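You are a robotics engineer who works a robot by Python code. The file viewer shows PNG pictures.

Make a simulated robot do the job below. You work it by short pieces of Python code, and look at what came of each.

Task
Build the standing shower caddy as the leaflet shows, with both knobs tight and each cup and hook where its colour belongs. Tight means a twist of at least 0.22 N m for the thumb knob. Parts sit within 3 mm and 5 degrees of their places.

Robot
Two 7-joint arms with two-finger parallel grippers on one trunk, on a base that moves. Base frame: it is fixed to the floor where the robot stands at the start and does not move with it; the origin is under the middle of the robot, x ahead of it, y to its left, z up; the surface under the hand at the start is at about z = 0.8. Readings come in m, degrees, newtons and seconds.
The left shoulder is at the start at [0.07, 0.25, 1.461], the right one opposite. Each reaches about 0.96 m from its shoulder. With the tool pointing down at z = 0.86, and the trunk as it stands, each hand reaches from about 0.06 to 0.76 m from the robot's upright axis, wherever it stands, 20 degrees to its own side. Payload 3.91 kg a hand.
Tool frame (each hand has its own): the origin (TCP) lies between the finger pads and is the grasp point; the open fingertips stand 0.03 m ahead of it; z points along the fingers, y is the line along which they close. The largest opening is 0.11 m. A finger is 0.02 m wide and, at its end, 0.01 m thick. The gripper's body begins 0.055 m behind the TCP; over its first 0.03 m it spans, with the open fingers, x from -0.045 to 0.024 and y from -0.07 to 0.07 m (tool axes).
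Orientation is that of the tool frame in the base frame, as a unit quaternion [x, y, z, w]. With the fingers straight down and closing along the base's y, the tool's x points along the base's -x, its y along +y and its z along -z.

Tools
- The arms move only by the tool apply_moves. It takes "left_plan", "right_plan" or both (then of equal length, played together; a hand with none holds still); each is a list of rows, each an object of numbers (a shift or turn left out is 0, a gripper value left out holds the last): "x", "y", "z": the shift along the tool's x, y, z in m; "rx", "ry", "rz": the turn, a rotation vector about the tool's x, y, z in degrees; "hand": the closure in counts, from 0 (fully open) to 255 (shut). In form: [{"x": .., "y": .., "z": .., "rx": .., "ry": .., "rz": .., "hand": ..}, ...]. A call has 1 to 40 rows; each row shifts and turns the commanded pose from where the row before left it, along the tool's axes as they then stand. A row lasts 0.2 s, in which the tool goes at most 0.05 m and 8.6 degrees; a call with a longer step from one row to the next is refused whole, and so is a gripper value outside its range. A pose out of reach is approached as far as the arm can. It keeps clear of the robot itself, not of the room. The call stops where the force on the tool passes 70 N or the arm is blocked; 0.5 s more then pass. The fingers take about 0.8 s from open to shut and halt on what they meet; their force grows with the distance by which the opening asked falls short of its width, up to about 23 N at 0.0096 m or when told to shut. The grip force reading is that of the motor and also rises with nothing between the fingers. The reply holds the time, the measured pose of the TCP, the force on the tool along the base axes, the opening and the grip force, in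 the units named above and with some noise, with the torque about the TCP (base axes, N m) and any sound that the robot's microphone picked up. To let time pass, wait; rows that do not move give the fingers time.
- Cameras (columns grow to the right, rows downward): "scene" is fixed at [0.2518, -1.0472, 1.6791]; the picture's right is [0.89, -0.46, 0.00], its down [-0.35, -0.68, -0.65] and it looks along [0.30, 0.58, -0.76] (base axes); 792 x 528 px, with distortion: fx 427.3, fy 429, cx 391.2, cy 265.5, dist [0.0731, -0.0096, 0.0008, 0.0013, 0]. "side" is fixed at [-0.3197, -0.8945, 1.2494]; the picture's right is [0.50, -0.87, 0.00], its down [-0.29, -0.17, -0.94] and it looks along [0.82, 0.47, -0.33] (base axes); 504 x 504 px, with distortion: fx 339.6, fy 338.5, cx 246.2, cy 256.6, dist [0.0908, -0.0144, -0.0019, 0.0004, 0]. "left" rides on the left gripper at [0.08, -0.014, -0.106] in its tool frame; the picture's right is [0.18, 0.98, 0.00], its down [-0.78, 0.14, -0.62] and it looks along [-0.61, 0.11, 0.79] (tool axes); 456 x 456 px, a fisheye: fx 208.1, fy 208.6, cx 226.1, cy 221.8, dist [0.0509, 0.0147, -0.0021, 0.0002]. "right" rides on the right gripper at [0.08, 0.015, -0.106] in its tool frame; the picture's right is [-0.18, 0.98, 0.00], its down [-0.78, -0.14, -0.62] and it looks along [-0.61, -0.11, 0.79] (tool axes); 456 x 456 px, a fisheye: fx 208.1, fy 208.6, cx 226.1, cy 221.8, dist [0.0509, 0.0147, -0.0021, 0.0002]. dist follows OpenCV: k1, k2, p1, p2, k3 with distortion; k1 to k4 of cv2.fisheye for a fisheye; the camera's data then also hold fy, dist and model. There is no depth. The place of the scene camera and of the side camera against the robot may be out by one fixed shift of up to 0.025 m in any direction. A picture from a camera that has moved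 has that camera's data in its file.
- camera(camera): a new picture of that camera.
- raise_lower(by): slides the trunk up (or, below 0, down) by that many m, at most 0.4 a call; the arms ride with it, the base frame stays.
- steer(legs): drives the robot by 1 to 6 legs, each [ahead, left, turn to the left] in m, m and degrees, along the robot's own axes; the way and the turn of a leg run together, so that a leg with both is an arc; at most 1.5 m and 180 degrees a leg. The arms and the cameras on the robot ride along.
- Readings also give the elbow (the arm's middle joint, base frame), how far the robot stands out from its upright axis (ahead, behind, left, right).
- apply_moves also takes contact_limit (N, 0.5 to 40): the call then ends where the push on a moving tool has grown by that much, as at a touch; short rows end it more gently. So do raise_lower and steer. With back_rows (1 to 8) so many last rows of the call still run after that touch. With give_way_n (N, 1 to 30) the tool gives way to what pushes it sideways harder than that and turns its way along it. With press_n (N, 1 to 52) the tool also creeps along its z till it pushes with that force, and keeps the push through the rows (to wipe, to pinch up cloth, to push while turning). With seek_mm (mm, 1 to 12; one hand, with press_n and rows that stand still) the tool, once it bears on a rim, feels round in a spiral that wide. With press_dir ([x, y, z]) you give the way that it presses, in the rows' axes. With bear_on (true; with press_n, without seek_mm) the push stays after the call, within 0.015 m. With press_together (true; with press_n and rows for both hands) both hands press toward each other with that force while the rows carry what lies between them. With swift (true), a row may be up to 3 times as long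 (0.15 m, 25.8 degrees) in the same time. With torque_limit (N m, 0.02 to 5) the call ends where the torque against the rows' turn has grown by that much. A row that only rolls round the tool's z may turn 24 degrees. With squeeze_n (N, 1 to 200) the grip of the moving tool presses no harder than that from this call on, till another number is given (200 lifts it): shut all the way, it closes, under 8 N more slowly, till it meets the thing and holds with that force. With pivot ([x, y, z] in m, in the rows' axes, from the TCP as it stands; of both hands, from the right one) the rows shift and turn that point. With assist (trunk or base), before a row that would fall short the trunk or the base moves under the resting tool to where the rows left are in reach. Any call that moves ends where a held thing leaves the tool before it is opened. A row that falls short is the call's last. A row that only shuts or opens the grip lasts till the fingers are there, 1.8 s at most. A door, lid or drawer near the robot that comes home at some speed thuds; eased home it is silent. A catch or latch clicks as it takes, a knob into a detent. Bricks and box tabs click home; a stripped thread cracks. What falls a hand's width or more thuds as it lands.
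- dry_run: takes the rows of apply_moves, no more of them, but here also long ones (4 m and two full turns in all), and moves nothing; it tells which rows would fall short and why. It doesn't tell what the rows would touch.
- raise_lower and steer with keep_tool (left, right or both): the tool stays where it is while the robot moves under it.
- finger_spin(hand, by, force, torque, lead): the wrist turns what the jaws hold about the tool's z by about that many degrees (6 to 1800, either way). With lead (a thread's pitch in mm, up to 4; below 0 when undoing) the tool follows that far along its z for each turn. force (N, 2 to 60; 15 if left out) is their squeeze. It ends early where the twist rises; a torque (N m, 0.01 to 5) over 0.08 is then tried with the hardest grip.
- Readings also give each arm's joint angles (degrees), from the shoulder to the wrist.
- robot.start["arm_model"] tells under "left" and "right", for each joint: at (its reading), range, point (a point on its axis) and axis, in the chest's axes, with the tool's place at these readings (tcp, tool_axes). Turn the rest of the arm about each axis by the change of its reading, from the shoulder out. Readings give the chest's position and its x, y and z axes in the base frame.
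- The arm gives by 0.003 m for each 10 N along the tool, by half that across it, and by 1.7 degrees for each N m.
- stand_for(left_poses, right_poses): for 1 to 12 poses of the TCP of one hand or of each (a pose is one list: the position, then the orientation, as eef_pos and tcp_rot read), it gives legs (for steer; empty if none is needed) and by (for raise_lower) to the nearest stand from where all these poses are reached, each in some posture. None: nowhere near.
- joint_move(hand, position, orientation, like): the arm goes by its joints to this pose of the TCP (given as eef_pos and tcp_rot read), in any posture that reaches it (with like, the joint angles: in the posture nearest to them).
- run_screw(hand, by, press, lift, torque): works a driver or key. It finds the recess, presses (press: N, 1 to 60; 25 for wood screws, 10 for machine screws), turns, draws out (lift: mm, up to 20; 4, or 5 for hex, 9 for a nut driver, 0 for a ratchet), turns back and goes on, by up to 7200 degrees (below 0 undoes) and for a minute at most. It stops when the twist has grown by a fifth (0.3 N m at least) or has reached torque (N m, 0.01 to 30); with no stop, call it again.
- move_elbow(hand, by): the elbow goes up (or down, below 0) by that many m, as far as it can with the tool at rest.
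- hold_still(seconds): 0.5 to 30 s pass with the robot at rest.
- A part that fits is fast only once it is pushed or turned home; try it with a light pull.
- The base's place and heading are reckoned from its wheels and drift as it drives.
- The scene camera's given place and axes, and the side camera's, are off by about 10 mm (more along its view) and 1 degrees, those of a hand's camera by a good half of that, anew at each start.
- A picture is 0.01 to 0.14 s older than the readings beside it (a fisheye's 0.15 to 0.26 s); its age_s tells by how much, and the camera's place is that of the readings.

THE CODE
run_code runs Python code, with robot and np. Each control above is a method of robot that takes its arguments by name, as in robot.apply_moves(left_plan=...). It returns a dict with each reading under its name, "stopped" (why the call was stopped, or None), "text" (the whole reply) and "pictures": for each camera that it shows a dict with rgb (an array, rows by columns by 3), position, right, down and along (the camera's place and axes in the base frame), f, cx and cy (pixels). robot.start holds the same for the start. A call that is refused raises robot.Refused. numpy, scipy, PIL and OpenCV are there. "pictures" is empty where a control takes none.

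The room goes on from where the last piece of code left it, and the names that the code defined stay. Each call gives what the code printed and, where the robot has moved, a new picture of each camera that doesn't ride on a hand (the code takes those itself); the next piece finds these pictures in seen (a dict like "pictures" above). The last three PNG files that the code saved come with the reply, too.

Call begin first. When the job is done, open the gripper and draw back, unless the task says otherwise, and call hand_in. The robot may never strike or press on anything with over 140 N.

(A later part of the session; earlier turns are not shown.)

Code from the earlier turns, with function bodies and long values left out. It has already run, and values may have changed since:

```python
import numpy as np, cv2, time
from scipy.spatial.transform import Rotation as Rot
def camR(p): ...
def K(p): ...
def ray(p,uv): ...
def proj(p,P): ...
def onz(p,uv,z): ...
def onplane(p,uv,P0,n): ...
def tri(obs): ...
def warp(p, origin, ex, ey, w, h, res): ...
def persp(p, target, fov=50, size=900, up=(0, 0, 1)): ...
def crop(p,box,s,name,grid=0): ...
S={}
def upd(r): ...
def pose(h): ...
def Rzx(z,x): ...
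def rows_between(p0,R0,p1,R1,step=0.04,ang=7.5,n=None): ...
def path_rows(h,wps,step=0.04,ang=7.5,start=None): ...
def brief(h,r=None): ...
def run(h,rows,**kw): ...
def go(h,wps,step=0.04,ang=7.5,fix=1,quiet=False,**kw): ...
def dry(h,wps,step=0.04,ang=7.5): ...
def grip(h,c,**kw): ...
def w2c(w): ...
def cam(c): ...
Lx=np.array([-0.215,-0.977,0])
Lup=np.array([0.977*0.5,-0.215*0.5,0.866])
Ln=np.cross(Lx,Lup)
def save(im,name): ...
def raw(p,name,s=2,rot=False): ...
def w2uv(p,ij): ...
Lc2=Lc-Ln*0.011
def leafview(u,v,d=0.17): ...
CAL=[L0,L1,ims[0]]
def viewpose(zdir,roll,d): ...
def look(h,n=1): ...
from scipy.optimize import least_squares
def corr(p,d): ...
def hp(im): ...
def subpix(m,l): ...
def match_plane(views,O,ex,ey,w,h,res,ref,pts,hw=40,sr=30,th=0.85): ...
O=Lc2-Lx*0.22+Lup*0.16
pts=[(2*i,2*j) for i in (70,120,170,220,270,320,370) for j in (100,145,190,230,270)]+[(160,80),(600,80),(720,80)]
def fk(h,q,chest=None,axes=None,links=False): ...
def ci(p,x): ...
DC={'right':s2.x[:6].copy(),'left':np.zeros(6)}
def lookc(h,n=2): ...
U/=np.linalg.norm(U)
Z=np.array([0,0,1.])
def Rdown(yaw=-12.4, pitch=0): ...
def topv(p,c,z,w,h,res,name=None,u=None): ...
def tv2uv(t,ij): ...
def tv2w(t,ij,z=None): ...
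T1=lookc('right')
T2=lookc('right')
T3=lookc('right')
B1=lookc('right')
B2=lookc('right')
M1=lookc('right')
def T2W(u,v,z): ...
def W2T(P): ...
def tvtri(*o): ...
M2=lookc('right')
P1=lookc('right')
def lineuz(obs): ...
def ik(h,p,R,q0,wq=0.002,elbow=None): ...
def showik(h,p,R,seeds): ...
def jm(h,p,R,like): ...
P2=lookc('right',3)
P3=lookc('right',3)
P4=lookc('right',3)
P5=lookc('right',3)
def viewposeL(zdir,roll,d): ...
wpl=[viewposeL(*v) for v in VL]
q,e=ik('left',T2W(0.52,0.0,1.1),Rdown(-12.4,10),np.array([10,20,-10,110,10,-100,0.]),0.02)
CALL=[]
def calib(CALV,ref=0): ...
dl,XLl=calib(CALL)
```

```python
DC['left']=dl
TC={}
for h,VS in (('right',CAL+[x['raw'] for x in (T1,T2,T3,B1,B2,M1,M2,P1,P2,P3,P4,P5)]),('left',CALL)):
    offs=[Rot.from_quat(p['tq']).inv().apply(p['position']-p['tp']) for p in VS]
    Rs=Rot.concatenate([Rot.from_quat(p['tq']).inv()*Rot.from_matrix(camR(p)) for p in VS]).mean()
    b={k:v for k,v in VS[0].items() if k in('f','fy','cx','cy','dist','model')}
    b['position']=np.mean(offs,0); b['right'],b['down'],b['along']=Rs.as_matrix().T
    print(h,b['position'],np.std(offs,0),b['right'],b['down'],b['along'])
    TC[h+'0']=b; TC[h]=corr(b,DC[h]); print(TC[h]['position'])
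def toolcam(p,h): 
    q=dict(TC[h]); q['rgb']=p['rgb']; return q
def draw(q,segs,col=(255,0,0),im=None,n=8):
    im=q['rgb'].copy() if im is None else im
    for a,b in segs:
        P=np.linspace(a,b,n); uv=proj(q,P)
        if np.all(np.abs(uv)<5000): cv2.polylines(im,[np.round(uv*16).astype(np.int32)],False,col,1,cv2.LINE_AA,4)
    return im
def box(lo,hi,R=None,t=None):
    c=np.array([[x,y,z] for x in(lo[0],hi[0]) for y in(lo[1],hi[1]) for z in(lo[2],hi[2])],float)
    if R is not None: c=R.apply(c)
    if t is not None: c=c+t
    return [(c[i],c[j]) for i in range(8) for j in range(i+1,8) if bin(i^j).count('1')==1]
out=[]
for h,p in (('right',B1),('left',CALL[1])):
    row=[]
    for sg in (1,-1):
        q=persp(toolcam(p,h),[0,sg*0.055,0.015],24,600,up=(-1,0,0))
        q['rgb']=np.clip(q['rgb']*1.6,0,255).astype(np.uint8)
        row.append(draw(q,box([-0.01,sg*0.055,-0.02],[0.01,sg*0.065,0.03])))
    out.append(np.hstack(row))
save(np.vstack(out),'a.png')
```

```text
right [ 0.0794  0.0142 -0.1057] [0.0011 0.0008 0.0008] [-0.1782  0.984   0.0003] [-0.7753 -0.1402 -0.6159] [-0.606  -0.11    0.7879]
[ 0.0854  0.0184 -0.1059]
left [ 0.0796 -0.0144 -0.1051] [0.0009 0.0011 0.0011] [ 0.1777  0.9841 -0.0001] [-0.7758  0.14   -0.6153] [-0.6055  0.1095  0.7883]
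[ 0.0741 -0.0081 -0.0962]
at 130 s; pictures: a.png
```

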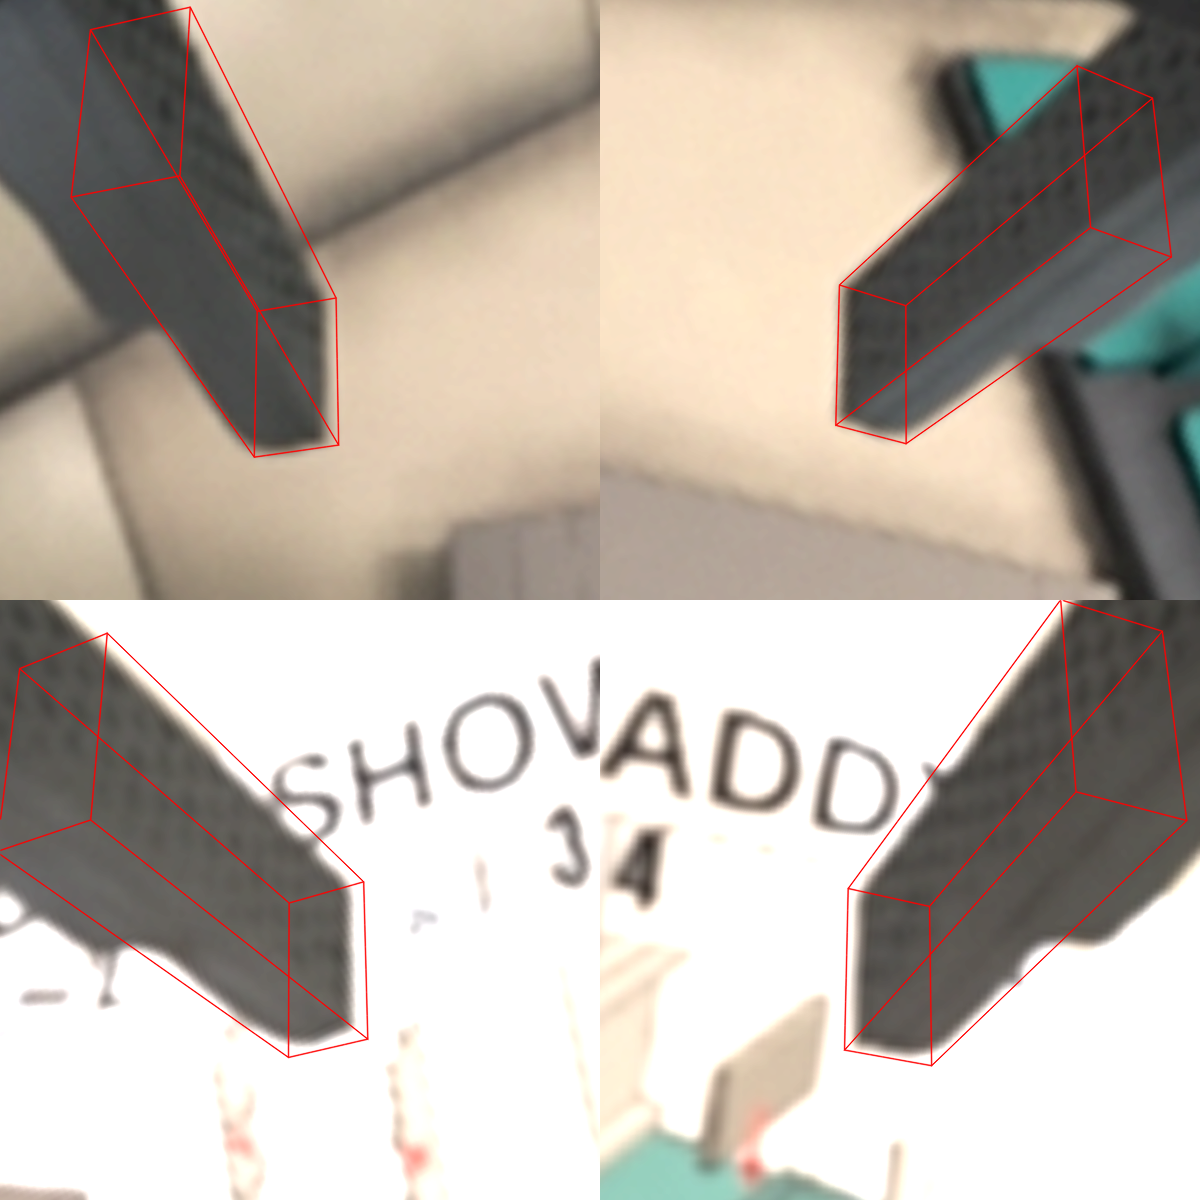

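```python
ub=np.array([np.cos(np.radians(-34.6)),np.sin(np.radians(-34.6)),0]); vb=np.cross(Z,ub)
go('left',[(T2W(0.62,-0.02,1.08),Rdown(-34.6,0)),([0.63,-0.35,1.0],Rdown(-34.6,0))])
print(S['left_joint angles'],W2T(S['left_elbow']))
TT=[]
for i,dz in enumerate([0,0.0002,-0.0002,0.002,-0.002,0.01,-0.01,0,0]):
    run('left',[dict(y=dz),dict()])
    p=cam('left'); TT.append(p)
    g=hp(warp(dict(TT[0],rgb=p['rgb']),np.array([0.602,-0.331,0.823])+vb*0.16+ub*0.09,-vb,-ub,960,540,1/3000))
    if i==0: t0=g[100:440,40:920]
    m=cv2.matchTemplate(g,t0,cv2.TM_CCOEFF_NORMED); _,v,_,l=cv2.minMaxLoc(m); s_=subpix(m,l)
    print(dz,((p['tp']-TT[0]['tp'])@np.c_[ub,vb,Z]*1000).round(1),((p['position']-TT[0]['position'])@np.c_[ub,vb,Z]*1000).round(1),'img',np.round([(s_[1]-100)/3,(s_[0]-40)/3],2),S['left_joint angles'])
```

```text
left t 136.5 pos [ 0.6291 -0.3502  0.9997] z [ 0.003  0.001 -1.   ] x [-0.82   0.572 -0.001] F [0.0, -0.9, -0.4] T [-0.02, 0.02, -0.01] w 0.1096 gf 0.0 stopped None
[37.7, 1.1, -31.9, 66.4, 19.7, -98.4, 6.3] [ 0.3592 -0.0343  1.1544]
0 [0. 0. 0.] [0. 0. 0.] img [0. 0.] [37.7, 1.1, -31.9, 66.4, 19.7, -98.4, 6.3]
0.0002 [0.1 0.1 0. ] [0. 0. 0.] img [0.06 0.03] [37.8, 1.1, -31.9, 66.4, 19.7, -98.4, 6.3]
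-0.0002 [0.6 0.5 0.9] [-0.1 -1.6  1.7] img [ 0.02 -0.26] [37.7, 1.1, -32.0, 66.7, 19.6, -98.6, 6.4]
0.002 [0.3 1.7 0.4] [-1.2  2.2  1.2] img [-0.41 -0.75] [37.8, 1.2, -31.9, 66.6, 19.7, -98.6, 6.2]
-0.002 [-1.2  0.1  0.6] [-0.3 -1.4  1.7] img [-0.66 -0.27] [37.6, 1.1, -32.0, 66.8, 19.6, -98.7, 6.4]
0.01 [-1.5 10.5  0.3] [-1.6 10.7  0.3] img [-0.46  9.41] [37.9, 1.8, -31.5, 66.5, 20.0, -98.5, 5.6]
-0.01 [-1.1  0.1  0.3] [-2.1 -1.3  0.8] img [-1.28 -1.45] [37.6, 1.1, -31.9, 66.8, 19.6, -98.7, 6.4]
0 [-0.9 -0.   0.5] [-1.9 -1.6  0.9] img [-0.91 -1.  ] [37.6, 1.1, -31.9, 66.8, 19.6, -98.7, 6.4]
0 [-0.9  0.   0.5] [-2.  -1.5  0.9] img [-0.79 -1.04] [37.6, 1.1, -31.9, 66.8, 19.6, -98.7, 6.4]
at 142 s; pictures: scene, side
```

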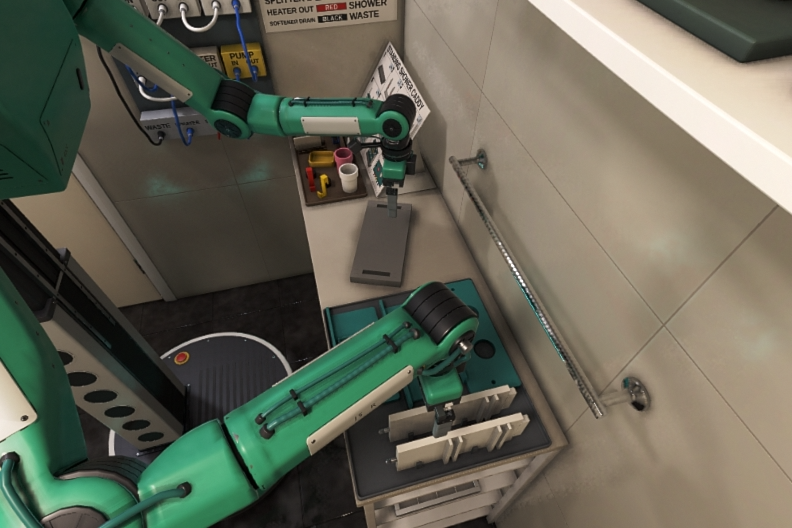

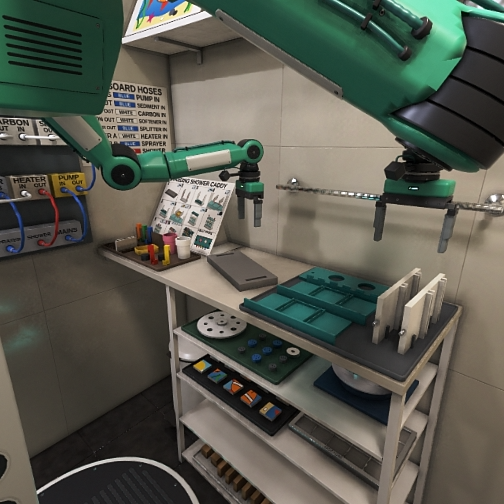

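```python
def lookc(h,n=2,hold=True):
    if hold: upd(robot.hold_still(seconds=0.5))
    ps=[cam(h) for _ in range(n)]; p=ps[0]
    p['rgb']=np.mean([q['rgb'] for q in ps],0).round().astype(np.uint8)
    b=TC[h+'0']; Rb=Rot.from_matrix(camR(b))
    Rt2=Rot.from_matrix(camR(p))*Rb.inv(); Rt1=Rot.from_quat(p['tq'])
    Rt=Rot.concatenate([Rt1,Rt2]).mean(); tp=(p['tp']+p['position']-Rt2.apply(b['position']))/2
    q=dict(TC[h]); q['rgb']=p['rgb']; q['position']=tp+Rt.apply(TC[h]['position'])
    for k in('right','down','along'): q[k]=Rt.apply(TC[h][k])
    q['tp']=tp; q['R']=Rt; q['h']=h; q['w']=S[h+'_width']; q['raw']=p
    return q
def gray(p):
    if 'g' not in p: p['g']=cv2.cvtColor(p['rgb'],cv2.COLOR_RGB2GRAY).astype(np.float32)
    return p['g']
def samp(p,P,ch=None):
    uv=proj(p,P.reshape(-1,3)).astype(np.float32)
    g=gray(p) if ch is None else ch
    return cv2.remap(g,uv[None,:,0],uv[None,:,1],cv2.INTER_CUBIC).reshape(P.shape[:-1])
def edge(p,a,b,n,rng=0.003,sign=0,ch=None,m=15):
    # offset along n of strongest edge near segment a-b
    ts=np.linspace(-rng,rng,61); P=np.linspace(a,b,m)[:,None,:]+ts[None,:,None]*np.array(n)
    pr=samp(p,P,ch).mean(0); from scipy.ndimage import gaussian_filter1d
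    g=gaussian_filter1d(pr,2,order=1); g=np.abs(g) if sign==0 else g*sign
    i=np.argmax(g); w=np.clip(g-0.6*g[i],0,None); lo=i; hi=i
    while lo>0 and w[lo-1]>0: lo-=1
    while hi<len(g)-1 and w[hi+1]>0: hi+=1
    return (ts[lo:hi+1]*w[lo:hi+1]).sum()/max(w[lo:hi+1].sum(),1e-9), g[i]
def slots(p,c,u):
    v=np.cross(Z,u); out=[]
    for sg in(1,-1):
        s=c+v*sg*0.125
        for rng in(0.005,0.003):
            a,_=edge(p,s+v*0.006-u*0.025,s+v*0.006+u*0.025,v,rng,1); b,_=edge(p,s-v*0.006-u*0.025,s-v*0.006+u*0.025,v,rng,-1)
            e,_=edge(p,s+u*0.035-v*0.003,s+u*0.035+v*0.003,u,rng,1); f,_=edge(p,s-u*0.035-v*0.003,s-u*0.035+v*0.003,u,rng,-1)
            s=s+v*(a+b)/2+u*(e+f)/2
        out.append((s,0.012+a-b,0.07+e-f))
    return out
BC=np.array([0.602,-0.331,0.823])
BV=[]
for w in [([0.63,-0.35,1.0],Rdown(-34.6,0)),(BC+vb*0.07+ub*0.04+Z*0.14,Rdown(-34.6,0)),(BC-vb*0.07+ub*0.04+Z*0.14,Rdown(-34.6,0)),(BC-vb*0.0+ub*0.06+Z*0.12,Rdown(-34.6,5))]:
    go('left',[w],quiet=True,fix=0); p=lookc('left'); BV.append(p)
    o=slots(p,BC,ub); print([( ((s-BC)@np.c_[ub,vb]*1000).round(1),round(a*1000,1),round(b*1000,1)) for s,a,b in o])
topv(p,BC,0.823,0.36,0.2,1/3000,'a.png',u=ub);
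```

```text
[(array([ -1.2, 129.6]), np.float64(12.0), np.float64(70.2)), (array([  -2.1, -120.8]), np.float64(11.8), np.float64(69.9))]
[(array([  0.1, 129.8]), np.float64(12.1), np.float64(70.5)), (array([  -0.8, -120.5]), np.float64(11.8), np.float64(70.2))]
[(array([  0.1, 129.9]), np.float64(11.9), np.float64(70.2)), (array([  -0.9, -121.3]), np.float64(12.1), np.float64(70.1))]
[(array([ -0.7, 131. ]), np.float64(12.0), np.float64(70.2)), (array([  -1.4, -119.6]), np.float64(12.1), np.float64(70.2))]
at 147 s; pictures: scene, side, a.png
```

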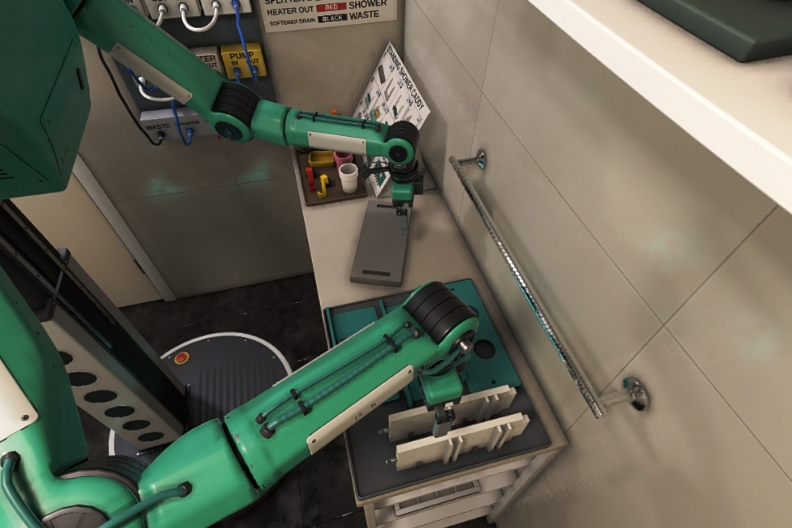

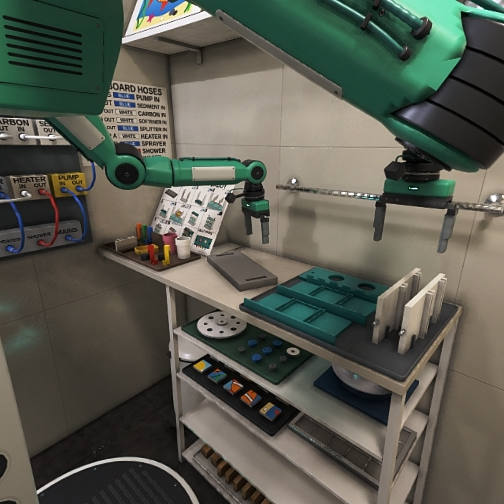

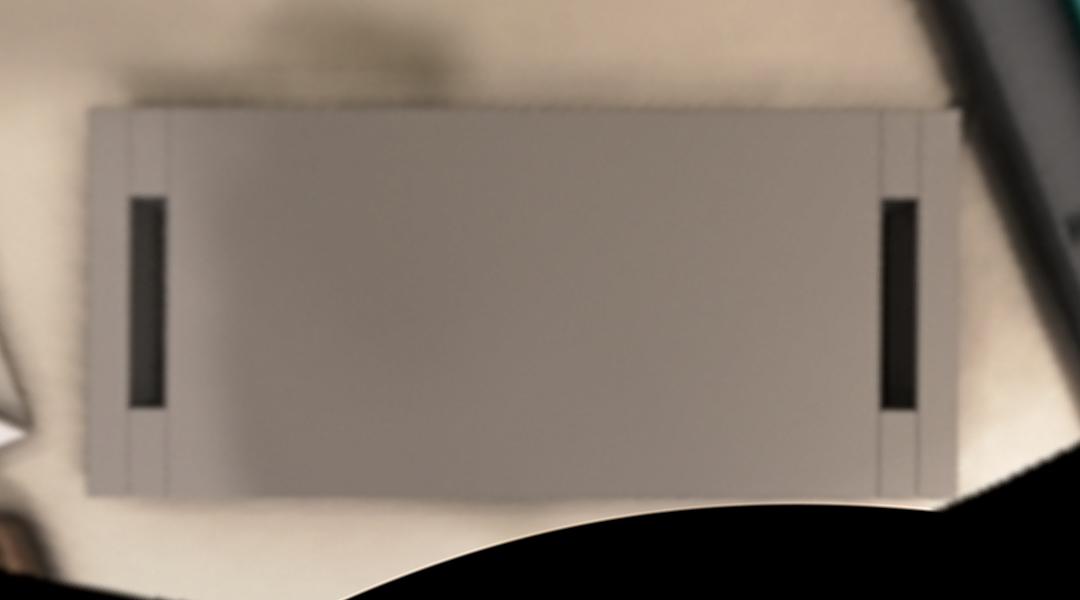

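```python
BC=BC-0.00085*ub+0.0048*vb; YB=-34.8
ub=np.array([np.cos(np.radians(YB)),np.sin(np.radians(YB)),0]); vb=np.cross(Z,ub)
go('left',[(T2W(0.60,-0.08,1.15),Rdown(-34.6,0))]); print(S['left_joint angles'],W2T(S['left_elbow']))
def hd(a): return np.array([np.cos(np.radians(a)),np.sin(np.radians(a)),0])
gp=T2W(0.685,-0.703,0.904)
for a in (40,60,77.6):
    Rh=Rzx(hd(a),Z); ph=T2W(0.52,-0.33,0.98)
    q=np.array(S['right_joint angles'])
    for t in np.linspace(0,1,6):
        p0=T2W(0.62,-0.70,1.05); R0=Rdown(-12.4,0)
        q,e=ik('right',p0+(ph-p0)*t,R0*Rot.from_rotvec((R0.inv()*Rh).as_rotvec()*t),q,0.02)
    print(a,q.round(0),e,W2T(fk('right',q,links=True))[[3,5]].round(2).tolist())
    dry('right',[(gp+Z*0.1,Rdown()),(gp,None),(T2W(0.62,-0.70,1.05),None),(ph,Rh)])
```

```text
left t 149.5 pos [ 0.5693 -0.2069  1.1499] z [-0.009 -0.001 -1.   ] x [-0.825  0.566  0.006] F [-0.1, 0.0, 0.2] T [0.02, 0.02, 0.01] w 0.1096 gf 0.0 stopped None
[40.9, 29.2, -39.3, 102.6, 50.6, -114.3, 23.3] [0.3456 0.1543 1.2026]
40 [-10.   4. -11.  91. 103. -42.  75.] 0.003128353135036949 [[0.05, -0.55, 1.06], [0.4, -0.48, 0.98]]
every row is in reach
60 [ -1.  10. -15.  84. 106. -59.  78.] 0.002685858184182165 [[0.11, -0.6, 1.06], [0.46, -0.51, 0.98]]
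every row is in reach
77.6 [  8.  13. -20.  75. 108. -75.  78.] 0.0023409783982583773 [[0.17, -0.61, 1.07], [0.52, -0.52, 0.98]]
every row is in reach
at 149 s; pictures: scene, side
```

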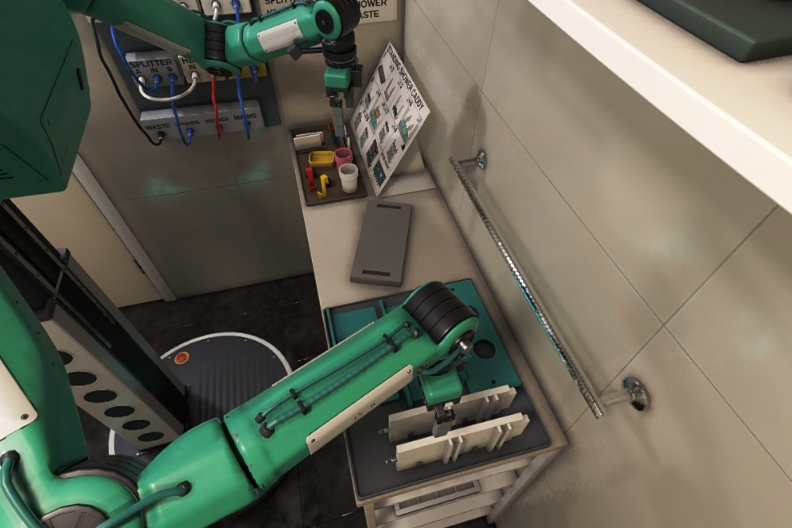

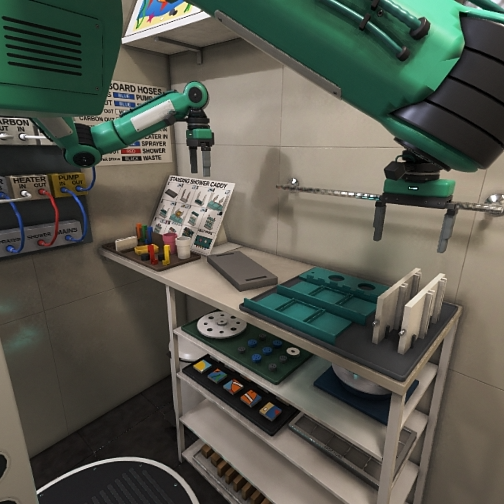

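```python
grip('right',w2c(0.032))
go('right',[(gp+Z*0.06,Rdown())]); print(S['right_width'])
p=lookc('right')
t=topv(p,T2W(0.66,-0.703,0),0.9185,0.12,0.26,1/4000)
def tvdraw(t,segs,col=(255,0,0)):
    im=t['rgb']; c=t['p']['position']; z=t['O'][2]
    for a,b in segs:
        P=np.array([a,b]); P=c+(P-c)*((z-c[2])/(P[:,2]-c[2]))[:,None]
        ij=np.c_[(P-t['O'])@t['ex'],(P-t['O'])@t['ey']]/t['res']
        cv2.polylines(im,[np.round(ij*16).astype(np.int32)],False,col,1,cv2.LINE_AA,4)
    return im
RT=Rot.from_euler('z',np.arctan2(U[1],U[0]))
save(tvdraw(t,box([0.5443,-0.709,0.9185],[0.770,-0.697,0.9185],RT)+box([0.675,-0.719,0.9185],[0.695,-0.687,0.9185],RT)),'a.png')
print(W2T(p['tp']))
```

```text
right t 152.3 pos [ 0.5183 -0.8346  0.9639] z [-0.    -0.002 -1.   ] x [-0.976  0.219 -0.   ] F [-1.2, -0.5, 0.1] T [0.03, -0.02, 0.0] w 0.0318 gf 0.0 stopped None
0.0318
[ 0.6873 -0.7036  0.9636]
at 153 s; pictures: scene, side, a.png
```

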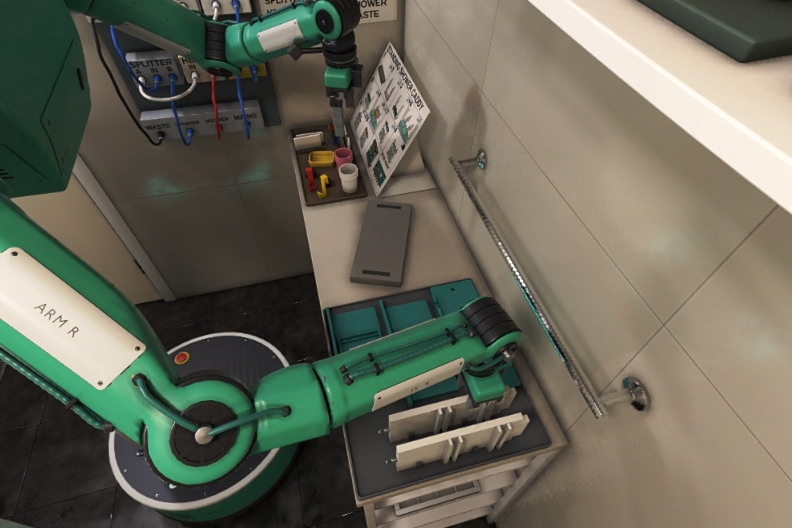

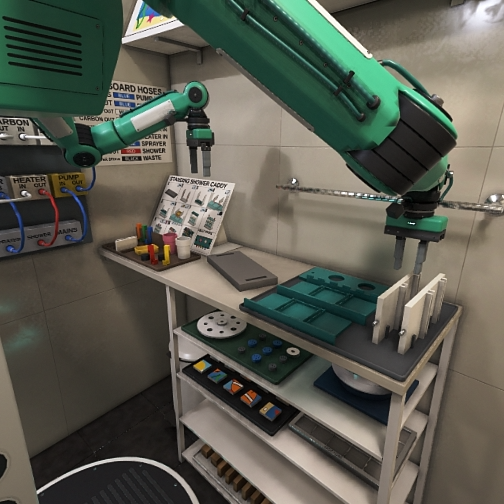

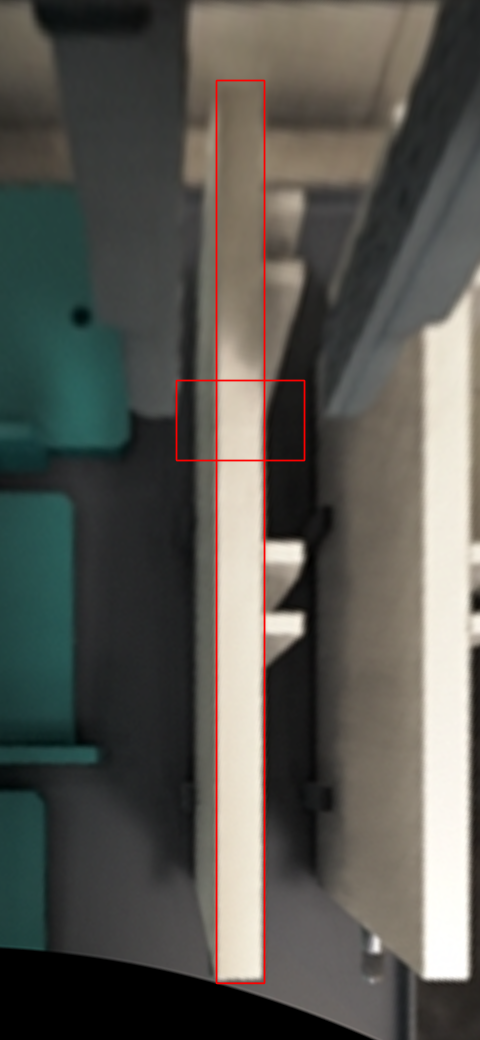

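```python
gp=T2W(0.674,-0.703,0.904)
go('right',[(gp+Z*0.05,Rdown())],quiet=True)
F0=np.array(upd(robot.hold_still(seconds=1))['right_mean force'])
go('right',[(gp,Rdown())],step=0.01,contact_limit=8,fix=0)
r=grip('right',255); brief('right')
GA=pose('right')
go('right',[(pose('right')[0]+Z*0.035,None)],step=0.01,fix=0,contact_limit=12)
r=upd(robot.hold_still(seconds=1)); print(F0,r['right_mean force'],r['right_ft_torque'])
```

```text
right t 157.9 pos [ 0.5038 -0.8324  0.9037] z [-0.    -0.002 -1.   ] x [-0.976  0.219 -0.   ] F [1.4, -0.4, -0.3] T [0.0, 0.01, -0.01] w 0.0318 gf 0.1 stopped None
right t 158.5 pos [ 0.505  -0.8332  0.9035] z [ 0.003  0.008 -1.   ] x [-0.976  0.219 -0.001] F [0.1, 1.8, 1.0] T [-0.02, 0.05, 0.04] w 0.012 gf 23.2 stopped None
right t 160.3 pos [ 0.5052 -0.832   0.9381] z [ 0.005  0.008 -1.   ] x [-0.975  0.221 -0.003] F [0.4, -0.9, -2.4] T [0.0, -0.03, -0.03] w 0.012 gf 22.8 stopped None
[ 0.1   0.09 -0.05] [-0.33, -0.03, -2.26] [-0.03, 0.0, -0.03]
at 161 s; pictures: scene, side
```

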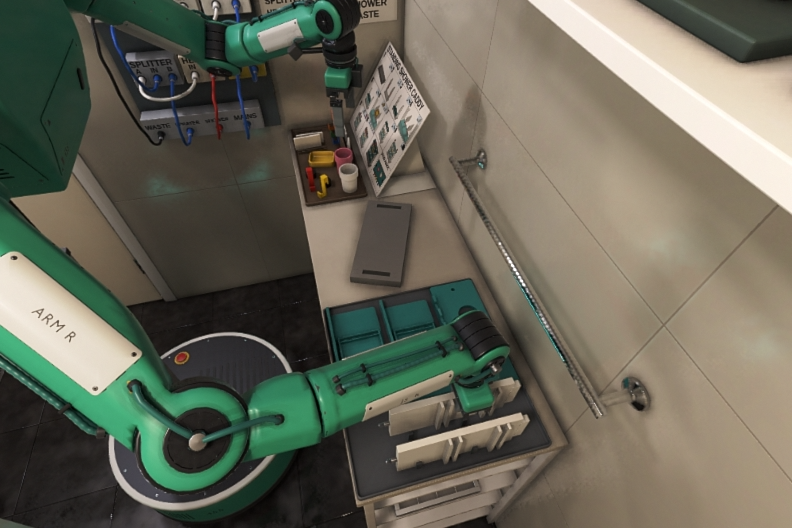

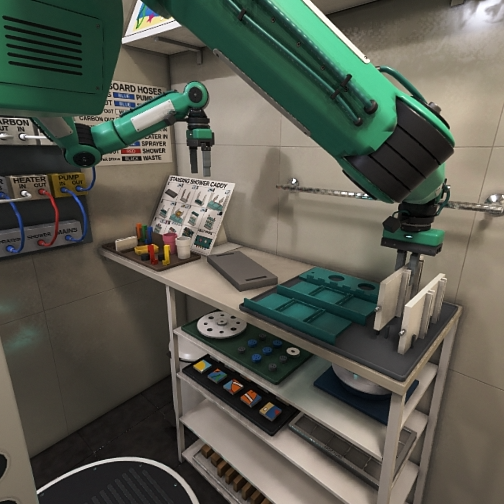

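```python
RP0=Rzx(-U,Z)  # panel frame as it lay: z=stud, x=gripped edge
def rel(a,b): return a[1].inv().apply(b[0]-a[0]), a[1].inv()*b[1]
def mul(a,b): return a[0]+a[1].apply(b[0]), a[1]*b[1]
def inv(a): return -a[1].inv().apply(a[0]), a[1].inv()
inR=(np.array([0.674-0.770,0,0.904-0.863]),Rzx([1,0,0],[0,0,-1]))
PL=0.226; PW=0.0555
def panel_segs(P):
    s=box([-PW,-0.006,0],[PW,0.006,PL],P[1],P[0])+box([-0.0345,-0.0055,-0.018],[0.0345,0.0055,0],P[1],P[0])
    s+=[(P[0]+P[1].apply([0,0,PL]),P[0]+P[1].apply([0,0,PL+0.02]))]
    return s
Rh=Rzx(hd(60),Z); ph=T2W(0.52,-0.33,0.98)
go('right',[(T2W(0.62,-0.70,1.06),Rdown()),(T2W(0.58,-0.55,1.08),Rdown())],step=0.03,fix=0)
go('right',[(T2W(0.52,-0.40,1.04),Rh)],step=0.03,ang=6,fix=0)
go('right',[(ph,Rh)],step=0.03)
print(S['right_joint angles'],W2T(S['right_elbow']))
PP=mul(pose('right'),inR); print(W2T(PP[0]),PP[1].as_matrix())
```

```text
right t 164.0 pos [ 0.4477 -0.6623  1.0801] z [-0.    -0.004 -1.   ] x [-0.977  0.213 -0.   ] F [0.2, -0.7, -1.5] T [0.02, 0.03, 0.01] w 0.012 gf 23.1 stopped None
right t 169.0 pos [ 0.4219 -0.5006  1.0369] z [ 0.5    0.866 -0.001] x [ 0.002 -0.001  1.   ] F [0.7, 0.2, -2.5] T [-0.09, 0.04, -0.01] w 0.012 gf 22.5 stopped None
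right t 170.6 pos [ 0.4376 -0.4335  0.9802] z [ 0.501  0.866 -0.   ] x [-0.  0.  1.] F [-0.4, 1.1, -2.8] T [-0.1, 0.06, 0.03] w 0.012 gf 23.1 stopped None
[-2.5, 7.1, -11.1, 84.4, 101.5, -62.4, 79.3] [ 0.1047 -0.5755  1.0642]
[ 0.533  -0.2902  0.8842] [[-0.5007  0.8656  0.    ]
 [-0.8656 -0.5007  0.    ]
 [ 0.      0.      1.    ]]
at 171 s; pictures: scene, side
```

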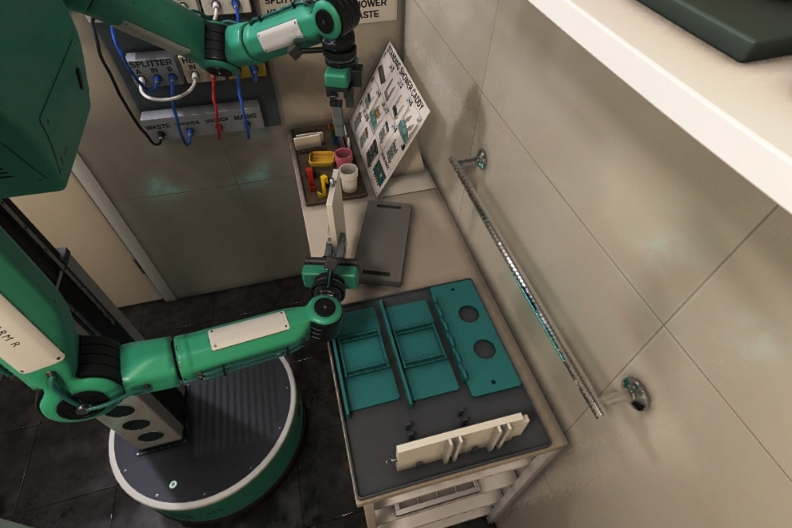

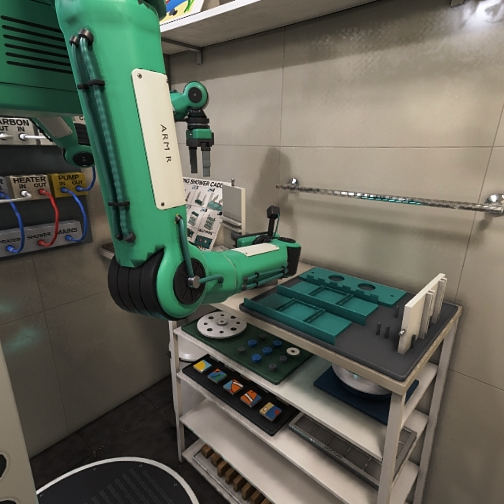

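```python
e_=PP[1].apply([1,0,0]); r_=PP[1].apply([0,-1,0])
w1=(PP[0]-e_*0.12+r_*0.10+Z*0.13,Rdown(-70,30)); w2=(PP[0]-e_*0.13+Z*0.09,Rdown(-120,25))
dry('left',[w1,w2])
go('left',[w1]); H1=lookc('left',3)
go('left',[w2]); H2=lookc('left',3); print(S['left_joint angles'],W2T(S['left_elbow']))
qa=persp(H1,PP[0]+Z*0.07,70,800); qb=persp(H2,PP[0]+Z*0.0,40,800)
save(np.hstack([draw(qa,panel_segs(PP)),draw(qb,panel_segs(PP))]),'a.png')
```

```text
every row is in reach
left t 173.8 pos [ 0.4318 -0.2432  1.0134] z [ 0.177 -0.472 -0.864] x [-0.296  0.812 -0.504] F [0.3, -0.4, -1.3] T [-0.02, -0.01, 0.03] w 0.1096 gf 0.2 stopped None
left t 177.3 pos [ 0.5225 -0.2858  0.9731] z [-0.215 -0.367 -0.905] x [ 0.446  0.787 -0.425] F [-0.1, -0.2, -0.5] T [0.03, -0.04, -0.01] w 0.1096 gf 0.1 stopped None
[39.7, 31.8, -62.3, 87.0, 71.9, -73.0, -65.2] [0.3285 0.1636 1.1981]
at 178 s; pictures: scene, side, a.png
```

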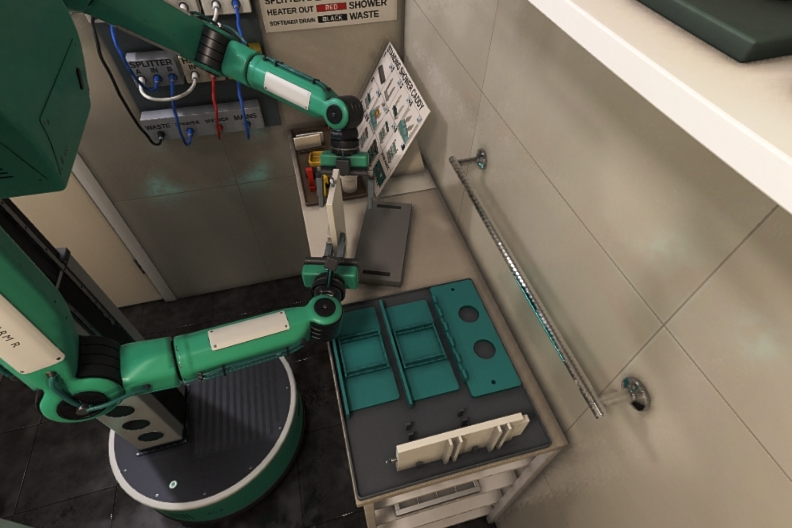

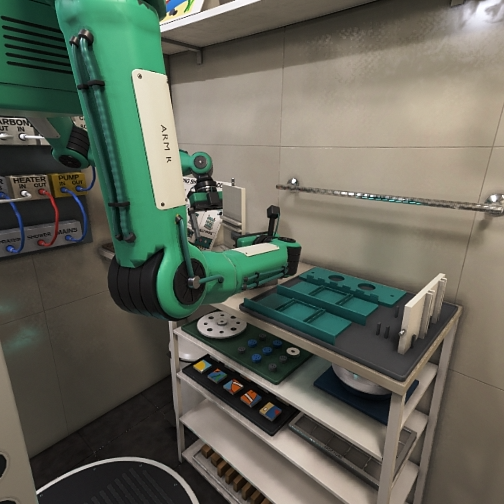

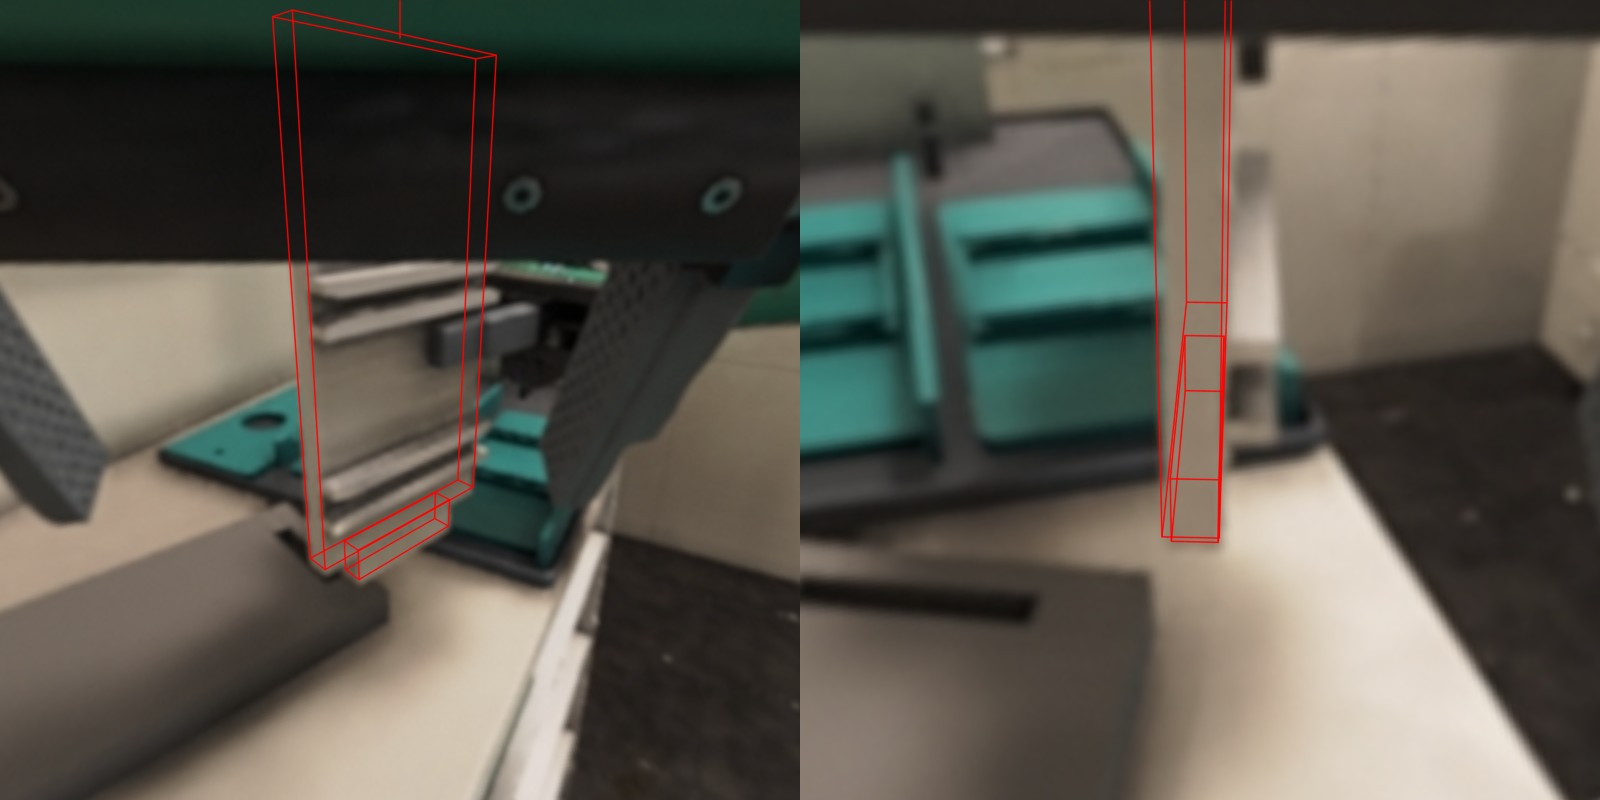

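```python
def elbow_in(lim=0.14):
    if W2T(S['left_elbow'])[1]>lim:
        upd(robot.move_elbow(hand='left',by=-0.04)); print('elbow',W2T(S['left_elbow']),S['left_joint angles'])
elbow_in()
RL=Rzx(-Z,-e_)
go('left',[(PP[0]-e_*0.15+Z*0.20,Rdown(-120,15))],fix=0); print(S['left_joint angles'],W2T(S['left_elbow']))
dry('left',[(PP[0]-e_*0.12+Z*0.30,RL),(PP[0]+Z*0.30,RL),(PP[0]+Z*0.206,RL)])
q=np.array(S['left_joint angles'])
for w in [(PP[0]-e_*0.12+Z*0.30,RL),(PP[0]+Z*0.30,RL),(PP[0]+Z*0.206,RL)]:
    q,e=ik('left',w[0],w[1],q,0.02); print(q.round(0),e,W2T(fk('left',q,links=True))[3])
```

```text
elbow [0.3036 0.1362 1.1573] [31.8, 27.2, -49.0, 87.0, 64.0, -81.3, -68.7]
left t 179.8 pos [ 0.5339 -0.2669  1.085 ] z [-0.121 -0.223 -0.967] x [ 0.484  0.837 -0.254] F [-0.1, 0.6, -0.7] T [0.03, -0.02, -0.02] w 0.1096 gf 0.1 stopped None
[40.1, 30.7, -49.4, 99.7, 62.2, -95.2, -57.0] [0.3349 0.1597 1.1959]
every row is in reach
[  52.   25.  -54.  106.   59. -113.  -44.] 0.00389748931962414 [0.4    0.1238 1.2371]
[  54.   12.  -61.  103.   57. -114.  -33.] 0.0031876258911630578 [0.4281 0.0361 1.2336]
[  48.   14.  -67.   98.   50. -104.  -37.] 0.0017547202603214096 [0.4013 0.0472 1.2021]
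at 180 s; pictures: scene, side
```

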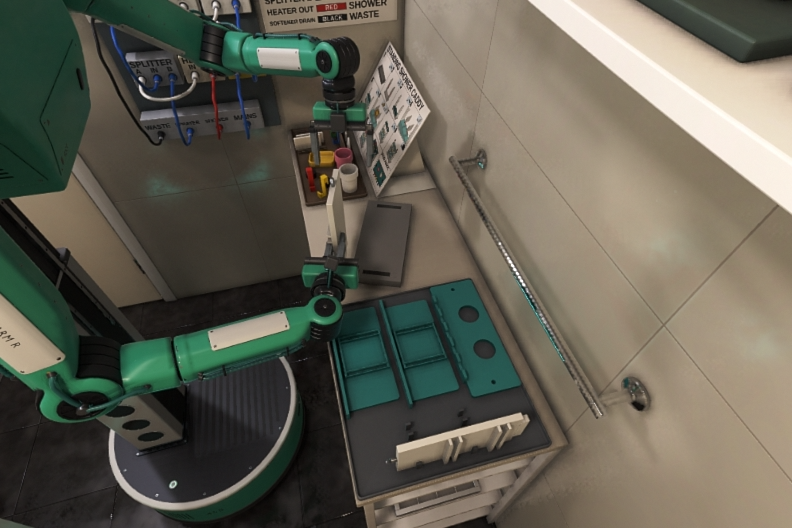

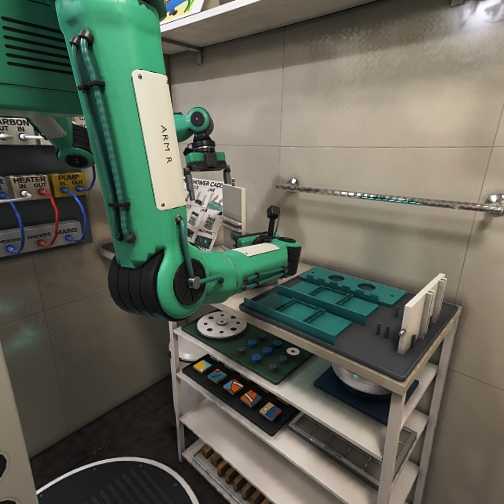

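```python
go('left',[(PP[0]-e_*0.11+Z*0.235,RL),(PP[0]+Z*0.235,RL)],step=0.025)
print(S['left_joint angles'],W2T(S['left_elbow']))
H3=lookc('left',3)
PP=mul(pose('right'),inR)
qa=persp(H3,PP[0]+Z*0.17-e_*0.04,70,1000,up=e_)
save(draw(qa,panel_segs(PP)),'a.png')
```

```text
left t 181.9 pos [ 0.4575 -0.3984  1.1185] z [-0.002 -0.008 -1.   ] x [ 0.5    0.866 -0.008] F [0.8, 0.3, 0.4] T [-0.04, 0.01, 0.03] w 0.1096 gf 0.2 stopped None
[56.5, 15.9, -73.2, 100.6, 59.0, -100.8, -30.8] [0.4294 0.0603 1.2475]
at 182 s; pictures: scene, side, a.png
```

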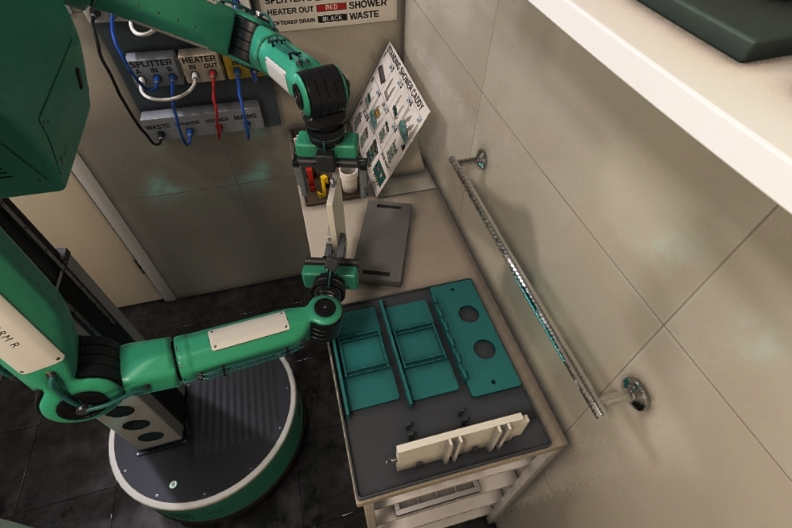

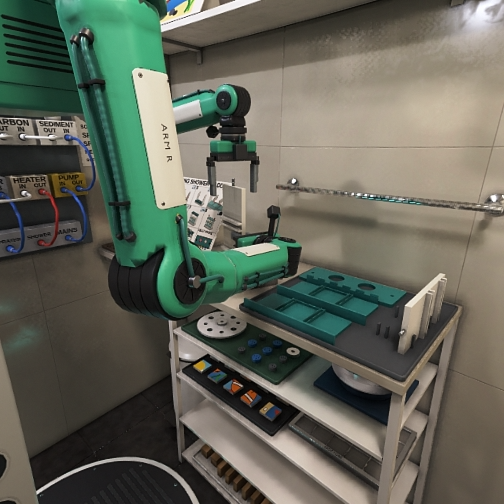

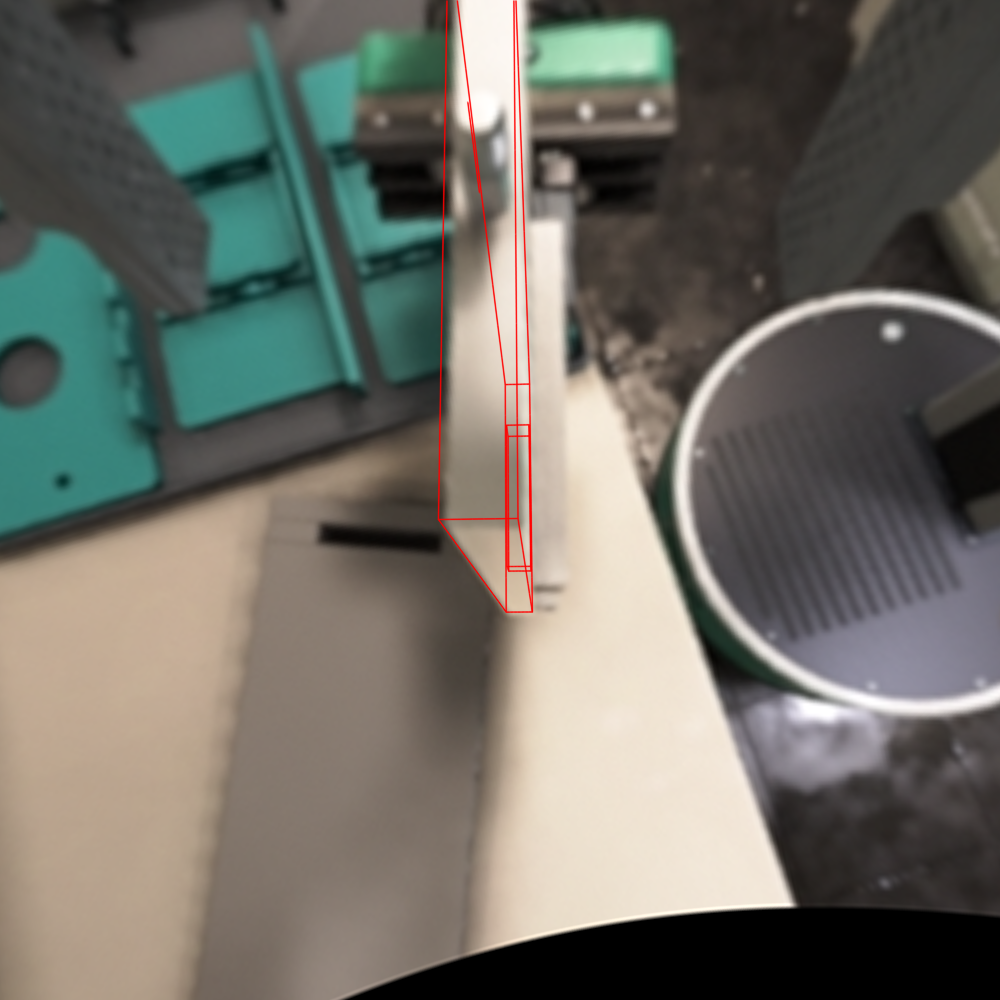

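```python
grip('left',w2c(0.035))
go('left',[(PP[0]+Z*0.208+r_*0.001,RL)],step=0.01)
grip('left',255); brief('left'); brief('right')
if 0.009<S['left_width']<0.014:
    grip('right',w2c(0.05))
    r=upd(robot.hold_still(seconds=0.5)); print(r['left_mean force'],r['right_mean force'])
    go('right',[(pose('right')[0]-Rh.apply([0,0,0.10]),None)],step=0.025,fix=0)
    grip('right',0)
H4=lookc('left',3); H5=lookc('right',3)
inL=(np.array([0,0,0.208]),Rzx([0,0,-1],[-1,0,0]))
PP2=mul((H4['tp'],H4['R']),inL)
qa=persp(H4,PP2[0]+Z*0.17-e_*0.04,70,800,up=e_); qb=persp(H5,PP2[0]+Z*0.13,70,800)
save(np.hstack([draw(qa,panel_segs(PP2)),draw(qb,panel_segs(PP2))]),'a.png')
```

```text
left t 184.8 pos [ 0.4588 -0.3996  1.0925] z [ 0.003 -0.001 -1.   ] x [0.504 0.864 0.001] F [0.0, -0.3, 0.3] T [-0.02, 0.01, 0.01] w 0.0354 gf 0.2 stopped None
left t 185.6 pos [ 0.4588 -0.3995  1.0927] z [-0.005  0.004 -1.   ] x [0.501 0.865 0.001] F [-2.3, 1.2, -0.5] T [0.04, 0.09, -0.01] w 0.0116 gf 22.5 stopped None
right t 185.6 pos [ 0.4382 -0.4353  0.9805] z [ 0.502  0.865 -0.001] x [ 0.004 -0.001  1.   ] F [2.2, -0.9, -2.5] T [0.01, 0.2, -0.11] w 0.012 gf 22.5 stopped None
[0.25, 0.2, 0.2] [-0.24, -0.1, 0.31]
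right t 189.0 pos [ 0.3876 -0.5217  0.9813] z [ 0.501  0.865 -0.   ] x [-0.003  0.002  1.   ] F [-0.5, 0.3, 0.2] T [-0.01, 0.0, -0.01] w 0.0497 gf 0.0 stopped None
at 191 s; pictures: scene, side, a.png
```

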